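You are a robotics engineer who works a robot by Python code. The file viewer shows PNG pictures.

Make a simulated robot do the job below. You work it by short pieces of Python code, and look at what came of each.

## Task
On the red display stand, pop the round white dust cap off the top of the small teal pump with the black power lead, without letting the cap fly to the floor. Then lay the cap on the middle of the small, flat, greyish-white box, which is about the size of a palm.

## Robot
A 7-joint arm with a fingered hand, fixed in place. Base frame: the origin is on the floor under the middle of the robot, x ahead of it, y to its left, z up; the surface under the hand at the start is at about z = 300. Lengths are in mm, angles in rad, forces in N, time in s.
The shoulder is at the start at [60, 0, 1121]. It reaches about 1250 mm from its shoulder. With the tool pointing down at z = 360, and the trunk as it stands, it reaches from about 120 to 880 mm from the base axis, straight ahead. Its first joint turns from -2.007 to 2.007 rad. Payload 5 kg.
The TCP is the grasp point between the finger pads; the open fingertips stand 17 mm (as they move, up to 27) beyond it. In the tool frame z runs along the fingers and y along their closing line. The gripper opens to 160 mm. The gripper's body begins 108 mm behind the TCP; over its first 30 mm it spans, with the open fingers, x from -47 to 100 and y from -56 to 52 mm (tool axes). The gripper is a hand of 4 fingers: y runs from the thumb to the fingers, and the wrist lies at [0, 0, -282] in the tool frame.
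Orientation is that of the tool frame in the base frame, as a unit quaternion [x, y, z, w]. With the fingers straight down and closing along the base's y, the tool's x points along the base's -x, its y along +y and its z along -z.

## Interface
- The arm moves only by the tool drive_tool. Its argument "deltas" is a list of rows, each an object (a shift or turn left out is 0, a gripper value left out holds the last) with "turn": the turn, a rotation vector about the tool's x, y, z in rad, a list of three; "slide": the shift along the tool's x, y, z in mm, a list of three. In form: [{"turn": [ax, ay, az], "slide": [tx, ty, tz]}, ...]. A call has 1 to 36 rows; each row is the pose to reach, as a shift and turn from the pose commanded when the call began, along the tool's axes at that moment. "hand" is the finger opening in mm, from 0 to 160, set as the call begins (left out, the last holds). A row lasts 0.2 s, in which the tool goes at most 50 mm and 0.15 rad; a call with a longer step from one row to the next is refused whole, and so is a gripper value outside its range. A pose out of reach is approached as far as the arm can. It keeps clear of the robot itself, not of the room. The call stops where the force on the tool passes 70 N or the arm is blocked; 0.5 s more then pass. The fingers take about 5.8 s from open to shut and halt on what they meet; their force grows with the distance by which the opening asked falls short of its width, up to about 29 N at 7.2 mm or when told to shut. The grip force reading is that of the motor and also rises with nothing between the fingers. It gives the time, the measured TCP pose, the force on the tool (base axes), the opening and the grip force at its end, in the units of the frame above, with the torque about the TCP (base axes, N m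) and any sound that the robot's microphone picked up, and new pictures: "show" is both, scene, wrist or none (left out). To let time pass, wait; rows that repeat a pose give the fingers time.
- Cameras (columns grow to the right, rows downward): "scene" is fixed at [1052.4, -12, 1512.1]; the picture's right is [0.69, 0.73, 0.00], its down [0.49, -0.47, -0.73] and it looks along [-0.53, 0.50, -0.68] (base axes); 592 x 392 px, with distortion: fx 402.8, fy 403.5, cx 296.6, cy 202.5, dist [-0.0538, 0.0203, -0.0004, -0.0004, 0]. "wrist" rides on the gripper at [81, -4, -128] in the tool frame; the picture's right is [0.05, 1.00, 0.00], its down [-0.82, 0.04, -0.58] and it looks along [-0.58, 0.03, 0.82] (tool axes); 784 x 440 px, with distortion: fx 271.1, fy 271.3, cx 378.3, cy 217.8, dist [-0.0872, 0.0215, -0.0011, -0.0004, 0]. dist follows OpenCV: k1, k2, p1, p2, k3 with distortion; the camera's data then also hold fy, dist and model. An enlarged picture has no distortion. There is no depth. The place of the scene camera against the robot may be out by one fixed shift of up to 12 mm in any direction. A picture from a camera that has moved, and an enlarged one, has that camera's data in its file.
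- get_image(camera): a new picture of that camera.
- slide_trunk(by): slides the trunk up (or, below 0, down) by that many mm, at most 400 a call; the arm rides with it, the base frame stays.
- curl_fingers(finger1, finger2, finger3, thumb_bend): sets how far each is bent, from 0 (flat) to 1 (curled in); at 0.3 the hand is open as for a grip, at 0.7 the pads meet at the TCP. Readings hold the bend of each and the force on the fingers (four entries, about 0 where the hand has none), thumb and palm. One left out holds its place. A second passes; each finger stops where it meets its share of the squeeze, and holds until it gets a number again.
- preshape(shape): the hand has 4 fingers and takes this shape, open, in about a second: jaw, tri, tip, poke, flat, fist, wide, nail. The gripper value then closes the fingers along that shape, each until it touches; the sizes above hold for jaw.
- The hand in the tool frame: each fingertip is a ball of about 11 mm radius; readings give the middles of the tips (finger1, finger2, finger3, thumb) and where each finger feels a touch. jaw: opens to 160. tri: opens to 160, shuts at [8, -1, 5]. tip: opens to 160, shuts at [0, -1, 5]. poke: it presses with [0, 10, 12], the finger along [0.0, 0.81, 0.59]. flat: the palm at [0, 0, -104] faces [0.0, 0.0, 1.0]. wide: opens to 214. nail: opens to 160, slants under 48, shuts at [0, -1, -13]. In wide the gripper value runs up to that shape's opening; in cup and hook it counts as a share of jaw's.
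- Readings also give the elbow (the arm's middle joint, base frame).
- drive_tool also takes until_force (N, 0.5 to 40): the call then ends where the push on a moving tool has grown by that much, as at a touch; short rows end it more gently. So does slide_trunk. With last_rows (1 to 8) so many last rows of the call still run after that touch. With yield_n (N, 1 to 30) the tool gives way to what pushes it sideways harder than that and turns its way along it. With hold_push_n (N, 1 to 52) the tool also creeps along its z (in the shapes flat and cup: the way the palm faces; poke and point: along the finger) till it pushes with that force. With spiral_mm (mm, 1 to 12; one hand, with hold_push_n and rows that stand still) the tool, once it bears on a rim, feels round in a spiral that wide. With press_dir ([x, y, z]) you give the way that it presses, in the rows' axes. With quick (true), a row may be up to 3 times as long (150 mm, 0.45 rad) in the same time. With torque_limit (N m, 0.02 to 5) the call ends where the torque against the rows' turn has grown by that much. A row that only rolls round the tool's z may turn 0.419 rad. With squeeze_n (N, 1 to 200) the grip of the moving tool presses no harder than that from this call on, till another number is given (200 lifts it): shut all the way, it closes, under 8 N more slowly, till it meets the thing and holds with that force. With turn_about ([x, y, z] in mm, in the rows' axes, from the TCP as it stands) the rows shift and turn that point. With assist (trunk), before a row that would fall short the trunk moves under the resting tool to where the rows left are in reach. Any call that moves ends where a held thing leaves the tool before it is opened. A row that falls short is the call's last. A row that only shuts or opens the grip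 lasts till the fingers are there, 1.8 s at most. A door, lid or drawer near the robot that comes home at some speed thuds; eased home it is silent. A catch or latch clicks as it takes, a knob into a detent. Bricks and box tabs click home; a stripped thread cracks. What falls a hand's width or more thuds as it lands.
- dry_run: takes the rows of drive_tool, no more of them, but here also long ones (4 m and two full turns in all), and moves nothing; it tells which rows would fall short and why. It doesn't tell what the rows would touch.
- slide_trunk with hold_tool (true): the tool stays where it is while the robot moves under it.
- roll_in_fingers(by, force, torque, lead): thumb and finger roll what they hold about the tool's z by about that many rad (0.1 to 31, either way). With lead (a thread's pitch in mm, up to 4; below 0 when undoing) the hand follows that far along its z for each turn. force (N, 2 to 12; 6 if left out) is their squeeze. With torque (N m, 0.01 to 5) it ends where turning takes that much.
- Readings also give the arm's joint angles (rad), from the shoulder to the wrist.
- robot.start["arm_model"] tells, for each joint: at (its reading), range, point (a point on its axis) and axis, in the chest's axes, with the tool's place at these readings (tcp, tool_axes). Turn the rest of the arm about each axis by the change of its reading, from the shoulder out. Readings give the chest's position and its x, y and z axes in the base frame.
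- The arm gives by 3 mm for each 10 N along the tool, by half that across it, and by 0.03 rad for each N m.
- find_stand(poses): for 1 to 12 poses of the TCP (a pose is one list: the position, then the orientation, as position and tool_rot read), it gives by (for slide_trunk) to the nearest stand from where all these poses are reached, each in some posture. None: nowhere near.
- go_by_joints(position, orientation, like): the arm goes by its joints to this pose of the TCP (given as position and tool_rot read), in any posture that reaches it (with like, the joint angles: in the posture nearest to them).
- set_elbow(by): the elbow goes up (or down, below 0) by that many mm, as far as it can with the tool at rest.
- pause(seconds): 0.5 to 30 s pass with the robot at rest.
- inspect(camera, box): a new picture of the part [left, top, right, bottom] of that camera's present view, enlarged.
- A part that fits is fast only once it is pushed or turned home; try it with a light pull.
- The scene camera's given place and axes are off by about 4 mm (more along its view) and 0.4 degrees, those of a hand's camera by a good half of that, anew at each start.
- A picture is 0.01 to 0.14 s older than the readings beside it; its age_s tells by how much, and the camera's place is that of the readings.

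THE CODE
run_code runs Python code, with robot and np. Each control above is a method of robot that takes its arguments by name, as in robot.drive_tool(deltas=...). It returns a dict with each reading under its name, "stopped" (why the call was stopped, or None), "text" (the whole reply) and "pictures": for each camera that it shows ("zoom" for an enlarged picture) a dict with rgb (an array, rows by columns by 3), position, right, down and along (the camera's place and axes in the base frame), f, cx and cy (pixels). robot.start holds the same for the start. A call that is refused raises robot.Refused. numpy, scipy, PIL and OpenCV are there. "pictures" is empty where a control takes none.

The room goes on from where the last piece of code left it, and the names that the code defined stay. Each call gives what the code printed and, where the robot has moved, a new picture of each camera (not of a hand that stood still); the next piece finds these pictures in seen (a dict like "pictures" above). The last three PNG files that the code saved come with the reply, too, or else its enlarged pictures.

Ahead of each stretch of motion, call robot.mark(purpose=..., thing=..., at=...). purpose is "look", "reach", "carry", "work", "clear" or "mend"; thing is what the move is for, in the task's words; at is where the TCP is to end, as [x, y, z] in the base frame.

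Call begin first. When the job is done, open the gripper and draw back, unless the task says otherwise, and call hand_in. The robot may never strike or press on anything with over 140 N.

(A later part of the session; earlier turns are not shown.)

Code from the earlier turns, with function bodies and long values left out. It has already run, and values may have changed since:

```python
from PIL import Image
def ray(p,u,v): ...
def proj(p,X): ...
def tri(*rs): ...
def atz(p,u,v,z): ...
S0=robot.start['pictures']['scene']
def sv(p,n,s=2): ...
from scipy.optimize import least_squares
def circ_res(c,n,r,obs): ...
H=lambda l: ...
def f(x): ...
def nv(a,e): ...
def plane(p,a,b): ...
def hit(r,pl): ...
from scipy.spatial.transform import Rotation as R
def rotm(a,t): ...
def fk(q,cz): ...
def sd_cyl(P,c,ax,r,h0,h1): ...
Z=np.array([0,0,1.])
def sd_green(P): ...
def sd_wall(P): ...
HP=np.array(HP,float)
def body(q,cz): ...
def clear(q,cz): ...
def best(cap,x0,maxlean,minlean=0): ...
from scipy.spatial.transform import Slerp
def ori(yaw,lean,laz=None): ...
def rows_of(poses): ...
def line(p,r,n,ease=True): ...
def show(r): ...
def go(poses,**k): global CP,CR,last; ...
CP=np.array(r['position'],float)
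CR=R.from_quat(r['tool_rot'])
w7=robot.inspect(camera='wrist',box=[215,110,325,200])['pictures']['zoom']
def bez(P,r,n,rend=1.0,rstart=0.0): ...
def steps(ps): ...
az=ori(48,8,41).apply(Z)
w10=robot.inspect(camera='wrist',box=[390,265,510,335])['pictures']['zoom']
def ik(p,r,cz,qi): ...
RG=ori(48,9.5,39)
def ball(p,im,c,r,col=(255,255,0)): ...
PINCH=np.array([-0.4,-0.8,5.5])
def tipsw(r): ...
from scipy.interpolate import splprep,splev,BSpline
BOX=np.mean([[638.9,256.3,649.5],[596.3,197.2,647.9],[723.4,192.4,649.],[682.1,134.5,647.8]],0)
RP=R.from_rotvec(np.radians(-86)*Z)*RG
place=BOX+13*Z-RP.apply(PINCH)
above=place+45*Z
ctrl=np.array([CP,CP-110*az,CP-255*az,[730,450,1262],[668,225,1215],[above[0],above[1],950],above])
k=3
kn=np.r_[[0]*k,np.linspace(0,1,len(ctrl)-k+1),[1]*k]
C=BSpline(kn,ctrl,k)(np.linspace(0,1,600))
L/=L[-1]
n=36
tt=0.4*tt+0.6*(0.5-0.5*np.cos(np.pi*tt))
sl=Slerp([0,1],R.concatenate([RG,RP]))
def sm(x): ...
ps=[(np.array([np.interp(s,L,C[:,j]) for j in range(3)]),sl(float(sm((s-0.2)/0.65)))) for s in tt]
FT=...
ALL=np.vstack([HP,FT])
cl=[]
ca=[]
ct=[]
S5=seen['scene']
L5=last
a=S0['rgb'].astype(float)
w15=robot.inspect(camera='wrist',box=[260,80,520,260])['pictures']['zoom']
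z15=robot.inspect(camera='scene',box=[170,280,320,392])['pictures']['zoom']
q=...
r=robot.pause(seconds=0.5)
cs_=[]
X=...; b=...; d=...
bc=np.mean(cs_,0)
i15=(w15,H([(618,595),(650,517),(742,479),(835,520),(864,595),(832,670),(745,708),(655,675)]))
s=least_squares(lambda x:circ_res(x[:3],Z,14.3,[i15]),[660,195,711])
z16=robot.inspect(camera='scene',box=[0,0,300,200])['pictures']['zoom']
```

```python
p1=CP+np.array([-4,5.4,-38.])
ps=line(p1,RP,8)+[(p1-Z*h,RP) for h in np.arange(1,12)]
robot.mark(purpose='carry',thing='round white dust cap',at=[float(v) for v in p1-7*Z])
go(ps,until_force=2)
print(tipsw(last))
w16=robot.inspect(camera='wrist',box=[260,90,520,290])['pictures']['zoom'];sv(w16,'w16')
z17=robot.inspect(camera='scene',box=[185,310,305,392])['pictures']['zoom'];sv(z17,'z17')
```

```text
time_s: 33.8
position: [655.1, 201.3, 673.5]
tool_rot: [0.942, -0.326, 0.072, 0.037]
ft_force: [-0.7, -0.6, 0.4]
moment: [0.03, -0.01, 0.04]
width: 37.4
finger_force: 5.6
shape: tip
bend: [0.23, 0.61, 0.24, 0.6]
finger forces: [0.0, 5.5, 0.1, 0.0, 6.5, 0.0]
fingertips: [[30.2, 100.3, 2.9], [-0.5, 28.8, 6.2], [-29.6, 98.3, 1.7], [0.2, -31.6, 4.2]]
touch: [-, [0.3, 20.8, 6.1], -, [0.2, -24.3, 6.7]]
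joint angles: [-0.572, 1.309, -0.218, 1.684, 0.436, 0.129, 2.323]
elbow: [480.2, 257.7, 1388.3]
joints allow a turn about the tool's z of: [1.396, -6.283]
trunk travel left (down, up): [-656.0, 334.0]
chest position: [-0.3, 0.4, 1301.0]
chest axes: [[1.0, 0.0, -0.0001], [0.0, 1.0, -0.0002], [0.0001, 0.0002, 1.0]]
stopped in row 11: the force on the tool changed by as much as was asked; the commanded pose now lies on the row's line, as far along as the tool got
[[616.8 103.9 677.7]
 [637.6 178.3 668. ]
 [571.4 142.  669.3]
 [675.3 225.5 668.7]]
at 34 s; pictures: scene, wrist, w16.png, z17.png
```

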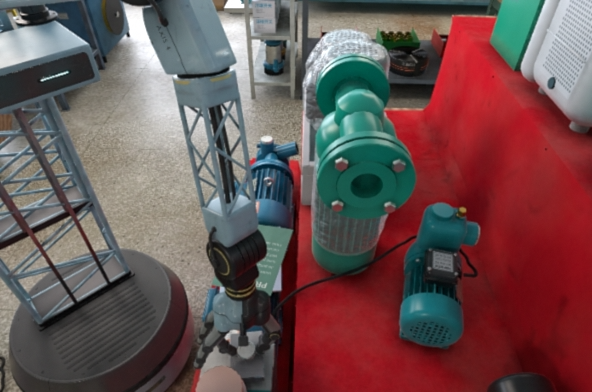

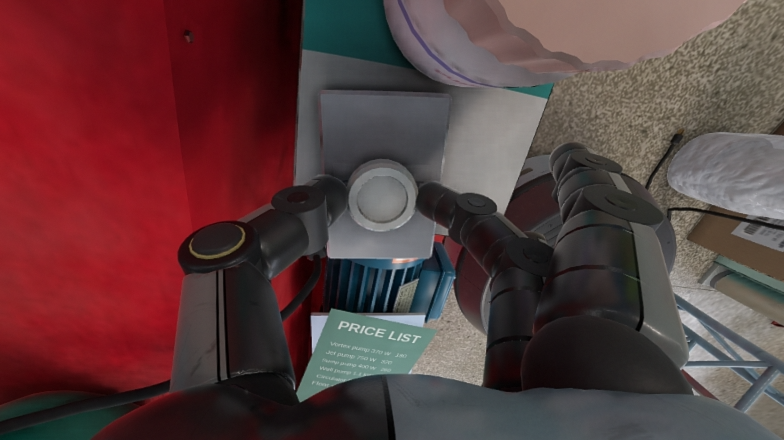

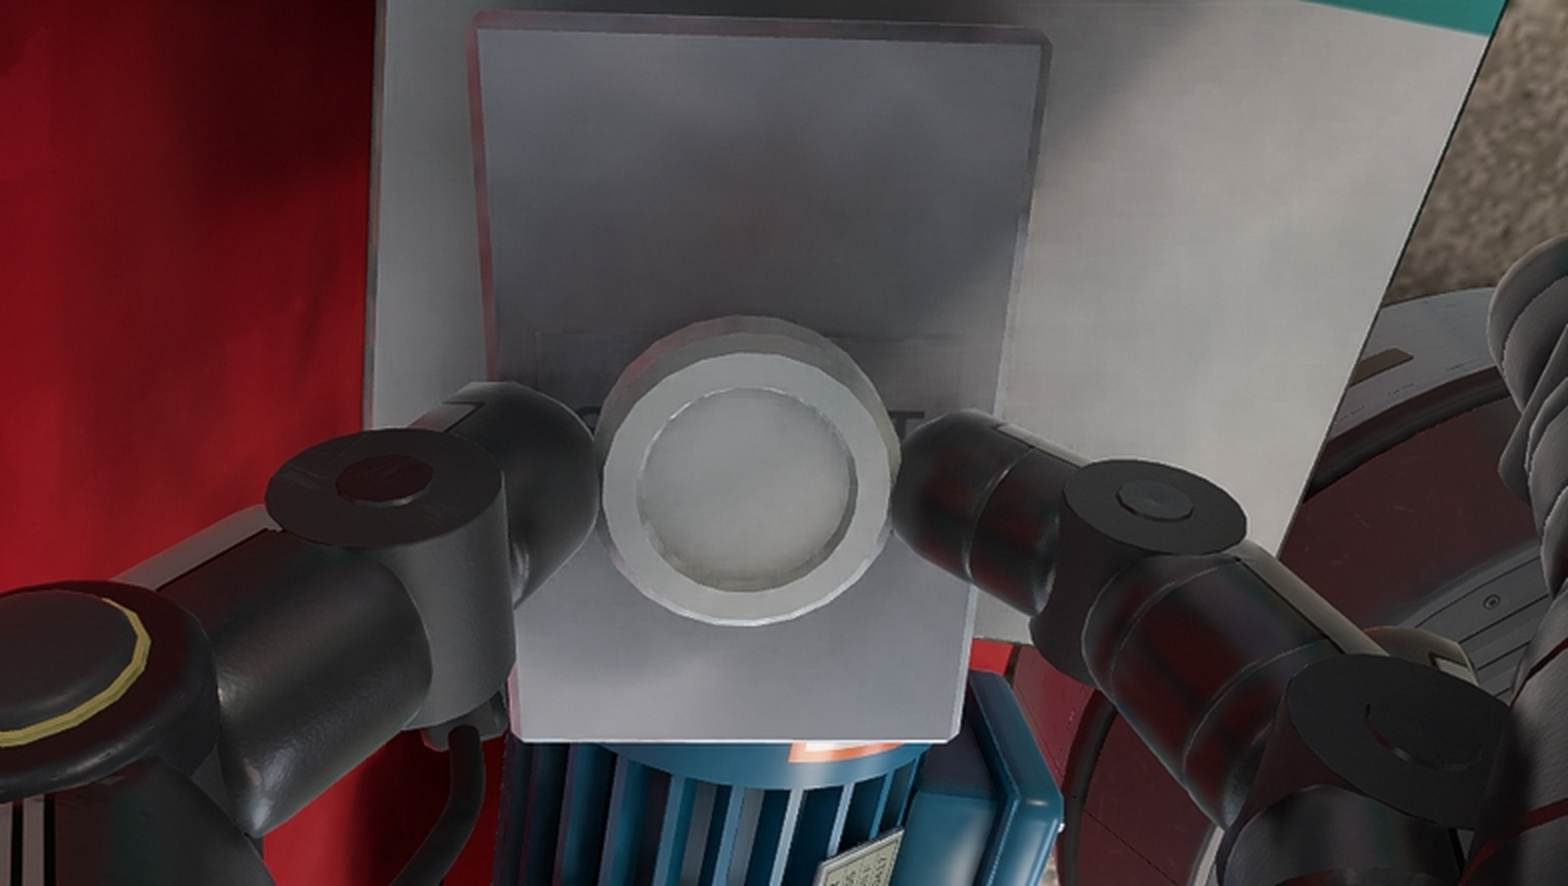

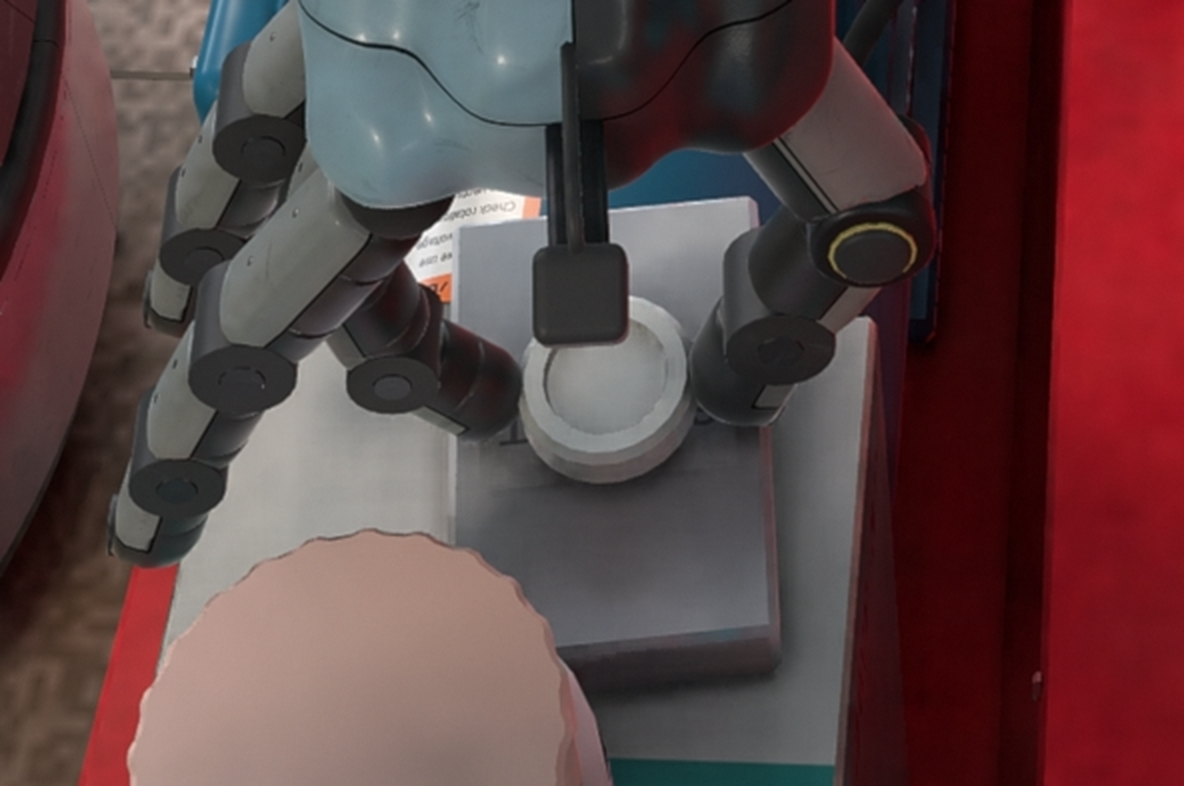

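```python
cs_=[]
for d,e in [((510,783),(523,738)),((902,782),(948,737)),((472,142),(479,29)),((966,155),(1041,45))]:
    print(tri(ray(w15,d[0]/2,d[1]/2),ray(w16,e[0]/2,e[1]/2)));cs_.append(atz(w16,e[0]/2,e[1]/2,655))
cs_=np.array(cs_);print(cs_.mean(0),np.linalg.norm(cs_[0]-cs_[1]),np.linalg.norm(cs_[0]-cs_[2]))
i16=(w16,H([(636,490),(665,422),(745,387),(830,425),(858,490),(828,558),(745,592),(668,562)]))
s=least_squares(lambda x:circ_res(x[:3],Z,14.3,[i16]),[660,195,675]);print('cap top',s.x.round(1),s.fun.round(1))
```

```text
(array([627.2, 265.1, 631.2]), [0.2, 0.2])
(array([586.6, 200.6, 639.7]), [0.4, 0.4])
(array([720.4, 192.7, 647.6]), [0.6, 0.6])
(array([678.5, 136.2, 654. ]), [0.1, 0.1])
[658.45  194.275 655.   ] 68.0230108125184 102.1803307882687
cap top [656.8 196.5 670.2] [ 0.1  0.2  0.4 -1.1  0.7  0.3 -0.1 -0.4]
at 34 s; pictures: none, as the robot has not moved
```

```python
print(w15['position'],w16['position'])
r=robot.pause(seconds=0.5);print(r['text'])
w17=robot.inspect(camera='wrist',box=[260,90,520,290])['pictures']['zoom'];print(w17['position'])
z18=robot.inspect(camera='scene',box=[205,325,290,385])['pictures']['zoom'];sv(z18,'z18');sv(w17,'w17')
```

```text
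[713.4 162.  850.6] [707.8 168.7 809.3]
time_s: 34.3
position: [654.6, 200.8, 673.5]
tool_rot: [0.942, -0.326, 0.072, 0.037]
ft_force: [-0.4, 1.0, 1.0]
mean force: [0.16, -0.01, 0.96]
moment: [0.01, -0.01, 0.02]
width: 37.7
finger_force: 4.2
shape: tip
bend: [0.23, 0.61, 0.23, 0.6]
finger forces: [0.0, 4.6, 0.1, 0.0, 5.4, 0.0]
fingertips: [[30.3, 100.7, 2.0], [-0.5, 28.8, 6.2], [-30.3, 100.2, 1.2], [0.5, -32.1, 3.9]]
touch: [-, [0.7, 20.5, 6.9], -, [-0.4, -22.9, 6.6]]
joint angles: [-0.572, 1.309, -0.218, 1.686, 0.436, 0.127, 2.321]
elbow: [480.2, 257.7, 1388.3]
trunk travel left (down, up): [-656.0, 334.0]
chest position: [-0.3, 0.4, 1301.0]
chest axes: [[1.0, 0.0, -0.0001], [0.0, 1.0, -0.0002], [0.0001, 0.0002, 1.0]]
[707.3 167.9 811.2]
at 34 s; pictures: scene, wrist, z18.png, w17.png
```

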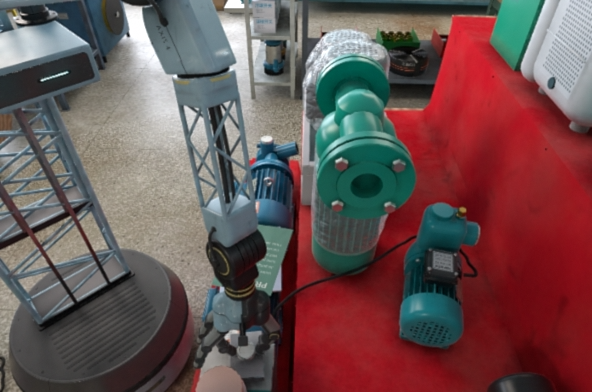

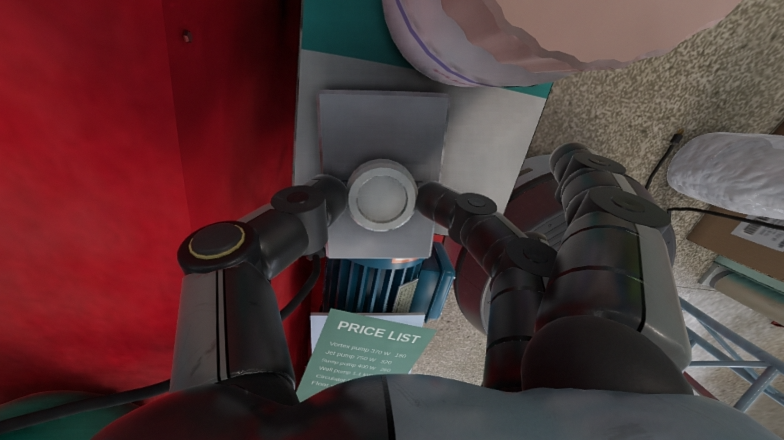

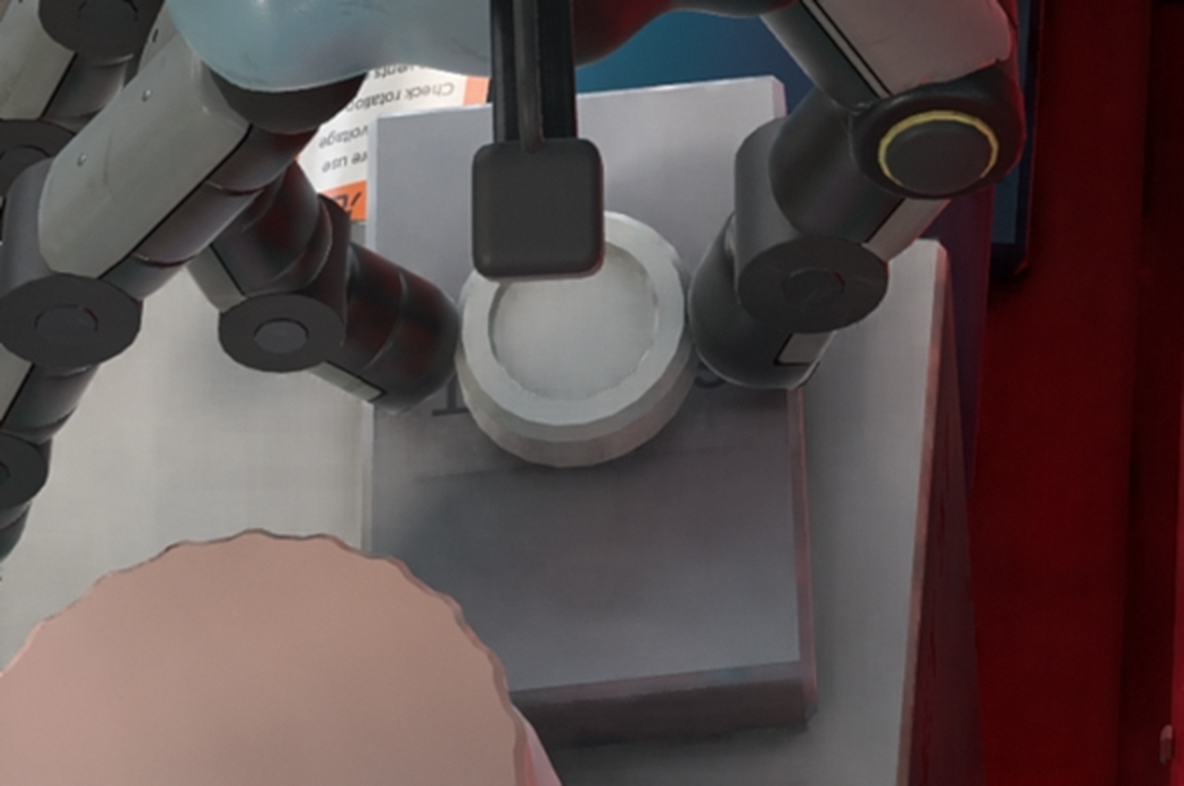

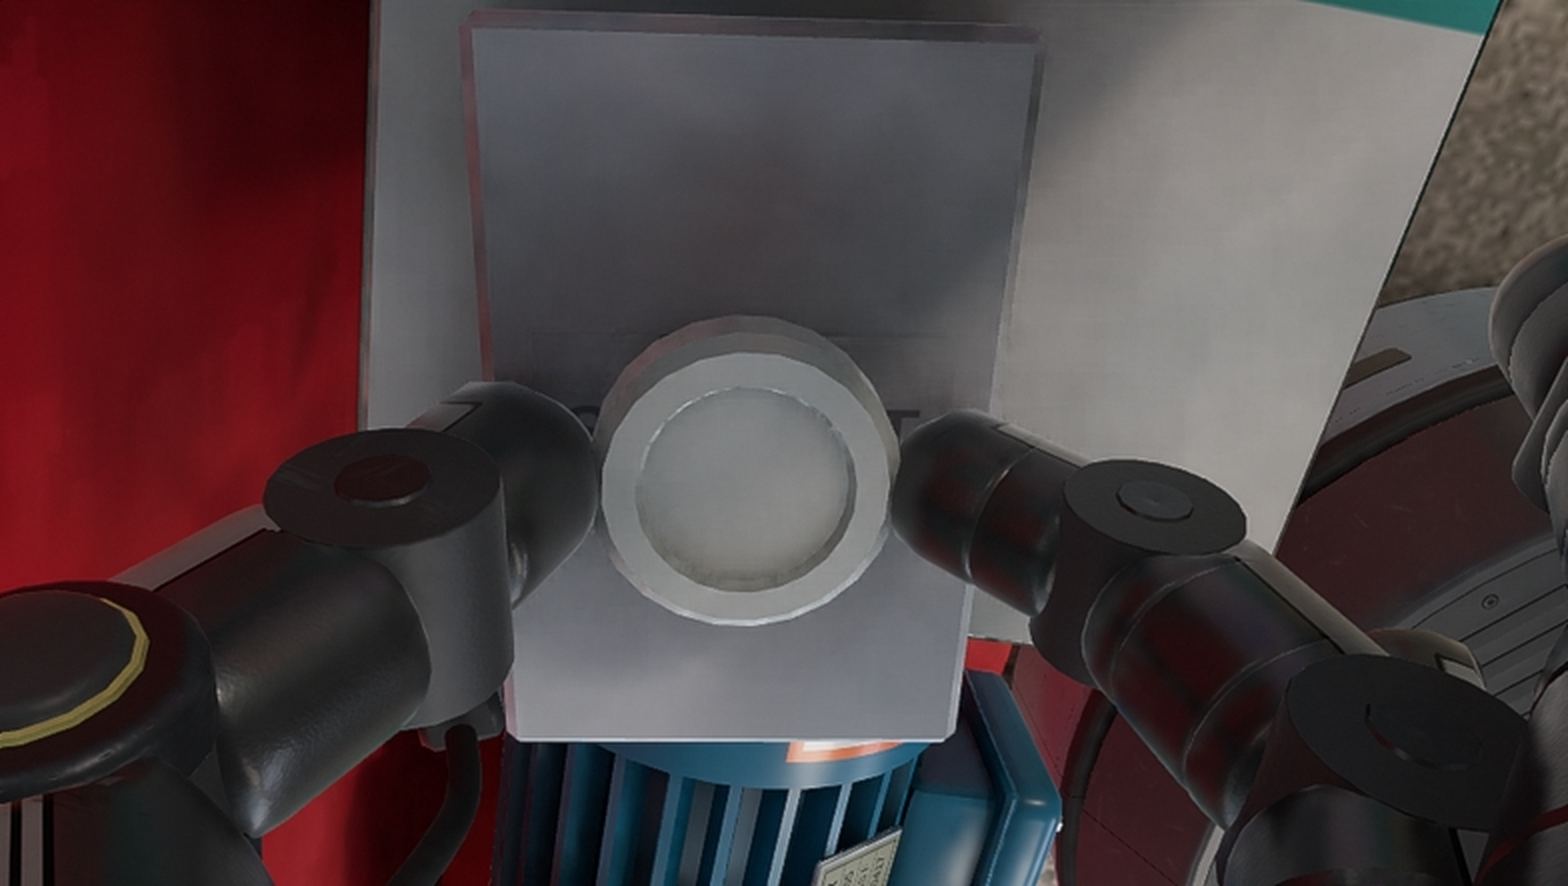

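```python
Rc=CR;p0=CP.copy();up=p0+np.array([-25,-10,190.])
robot.mark(purpose='clear',thing='round white dust cap',at=[float(v) for v in up])
go([(p0+0.5*Z,Rc)]*4,hand=56)
if max(last['finger forces'])<1.5 and last['width']>48:
    go(bez([p0+60*Z,p0+130*Z,up],Rc,10),hand=75)
z19=robot.inspect(camera='scene',box=[180,292,310,392])['pictures']['zoom'];sv(z19,'z19')
w18=robot.inspect(camera='wrist',box=[290,50,450,190])['pictures']['zoom'];sv(w18,'w18')
z20=robot.inspect(camera='scene',box=[360,180,560,392])['pictures']['zoom'];sv(z20,'z20')
```

```text
time_s: 36.3
position: [656.0, 201.0, 673.1]
tool_rot: [0.943, -0.324, 0.072, 0.038]
ft_force: [0.5, 0.4, 0.4]
mean force: [0.15, 0.01, 0.16]
moment: [0.04, 0.01, 0.01]
width: 54.2
finger_force: 0.1
shape: tip
bend: [0.02, 0.56, 0.02, 0.56]
finger forces: [0.0, 0.1, 0.0, 0.1, 0.0, 0.1]
fingertips: [[30.7, 122.9, -14.0], [-0.2, 37.9, 6.8], [-30.4, 123.9, -14.7], [-0.1, -39.4, 3.7]]
joint angles: [-0.574, 1.307, -0.22, 1.686, 0.436, 0.129, 2.323]
elbow: [479.5, 261.3, 1390.0]
joints allow a turn about the tool's z of: [1.396, -6.283]
trunk travel left (down, up): [-656.0, 334.0]
chest position: [-0.3, 0.4, 1301.0]
chest axes: [[1.0, 0.0, -0.0001], [0.0, 1.0, -0.0002], [0.0001, 0.0002, 1.0]]
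time_s: 38.7
position: [630.3, 190.6, 860.8]
tool_rot: [0.942, -0.326, 0.073, 0.038]
ft_force: [0.1, -0.2, -0.3]
moment: [0.0, -0.01, -0.03]
width: 73.5
finger_force: 0.0
shape: tip
bend: [0.02, 0.52, 0.02, 0.52]
finger forces: [0.1, 0.1, 0.1, 0.0, 0.0, 0.0]
fingertips: [[30.3, 123.2, -12.5], [0.1, 46.2, 7.0], [-30.2, 125.7, -15.4], [0.3, -49.7, 4.3]]
joint angles: [-0.654, 0.946, -0.316, 1.963, 0.445, 0.232, 2.274]
elbow: [409.1, 247.9, 1559.0]
joints allow a turn about the tool's z of: [1.396, -6.283]
trunk travel left (down, up): [-656.0, 334.0]
chest position: [-0.4, 0.5, 1301.0]
chest axes: [[1.0, 0.0, 0.0], [0.0, 1.0, -0.0003], [0.0, 0.0003, 1.0]]
at 39 s; pictures: scene, wrist, z19.png, w18.png, z20.png
```

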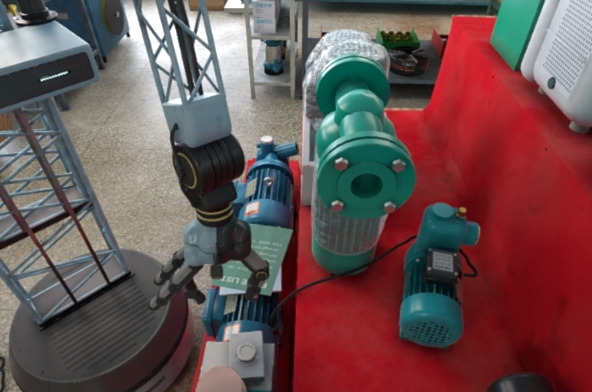

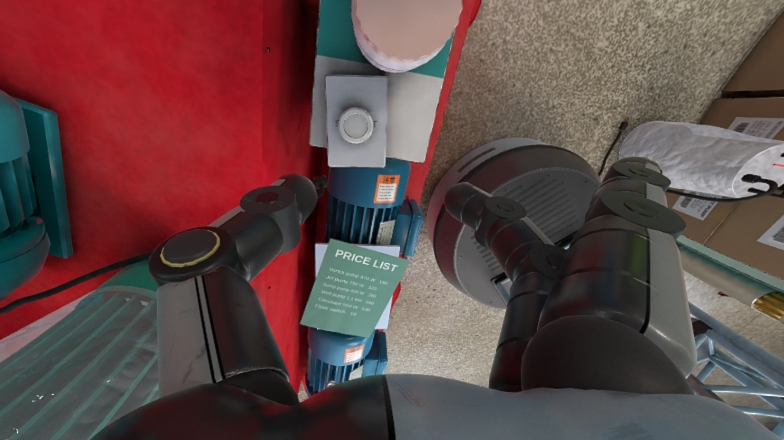

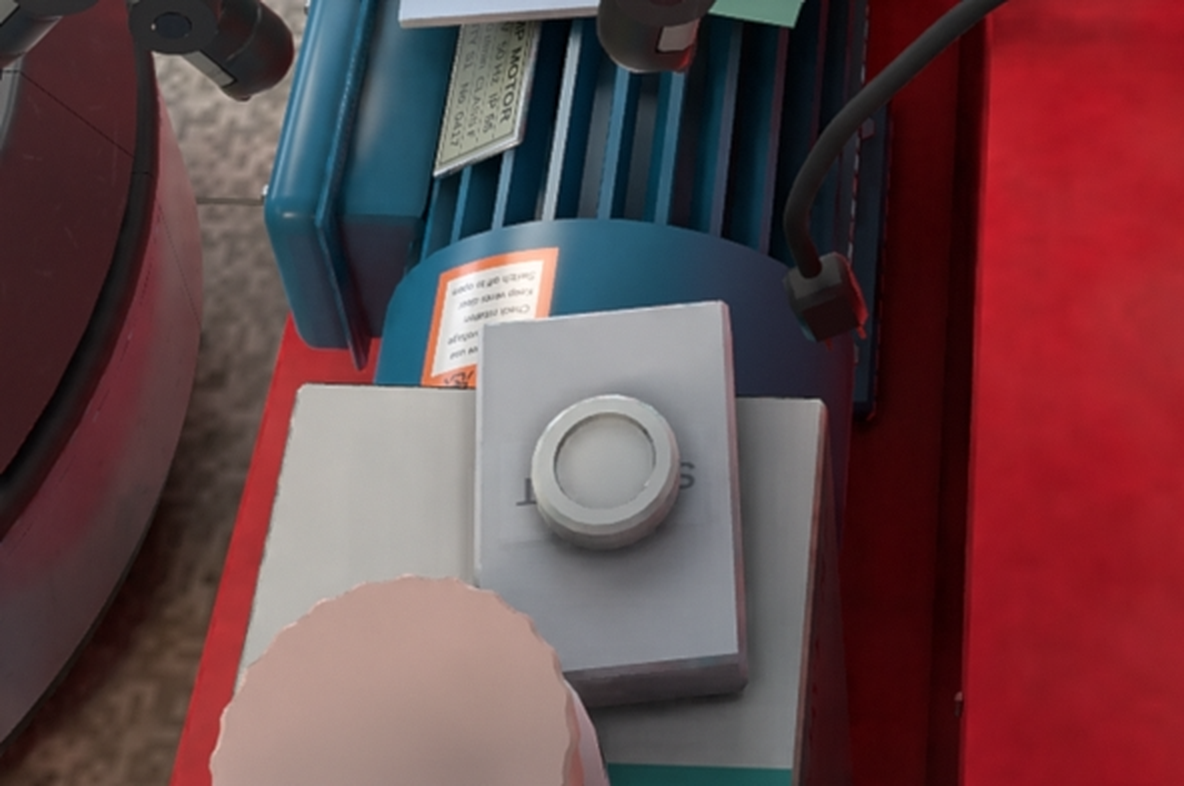

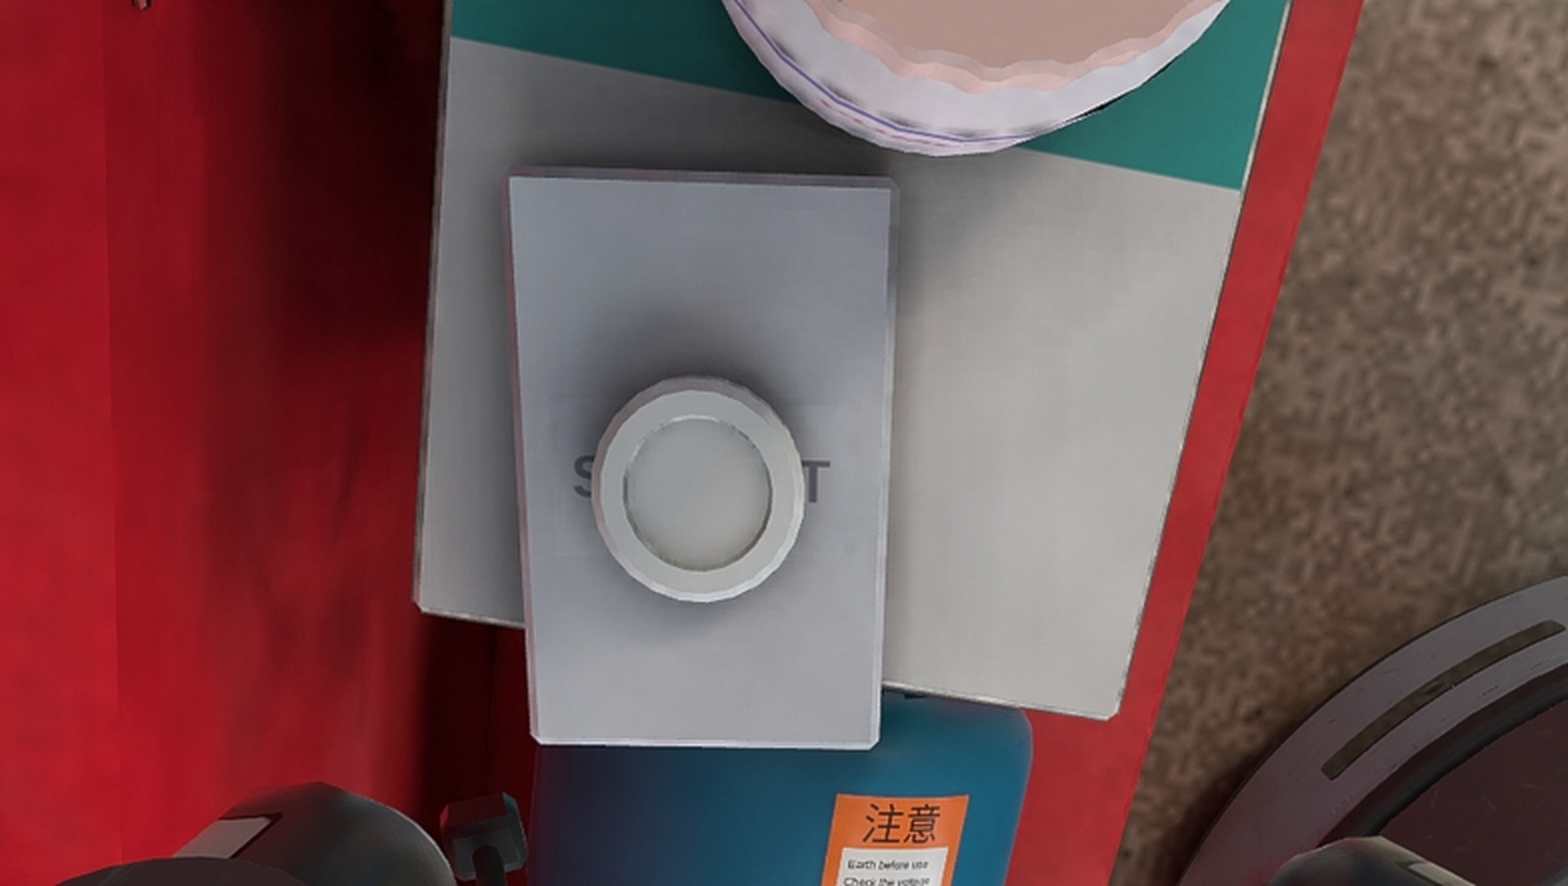

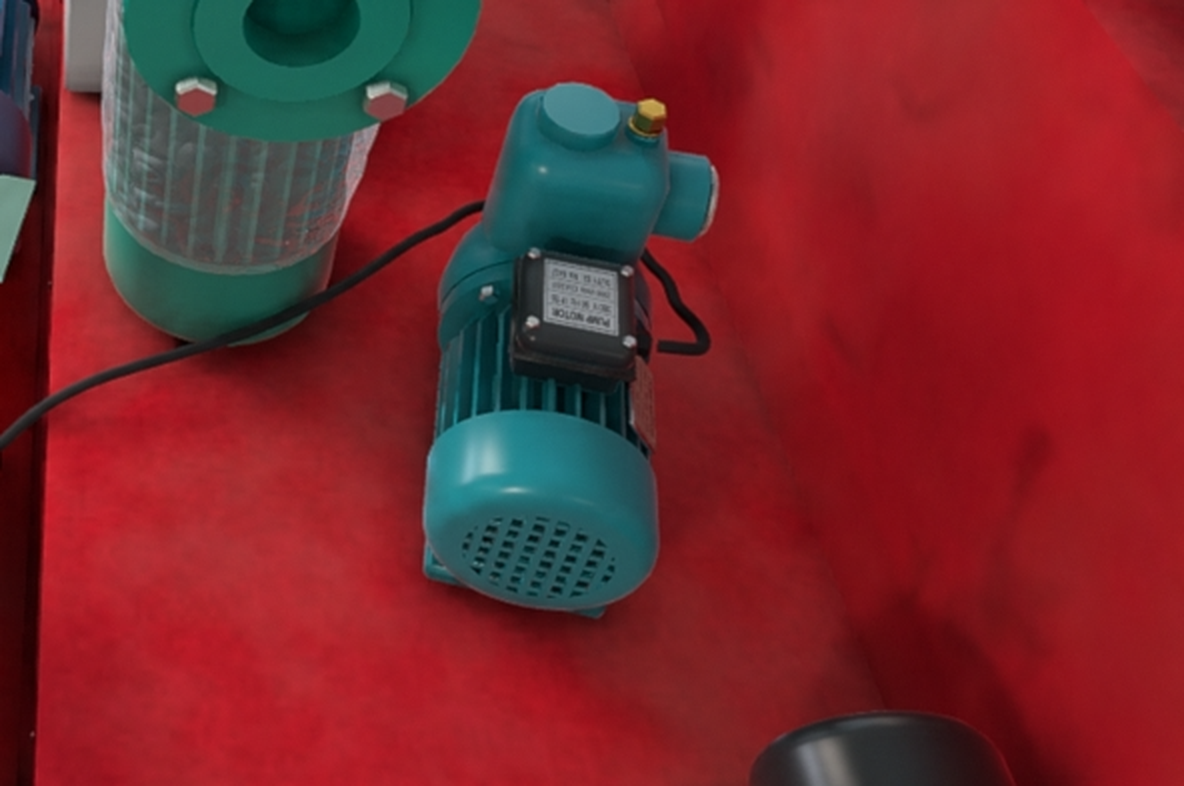

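Request:
hand_in()

```text
Handed in.
```

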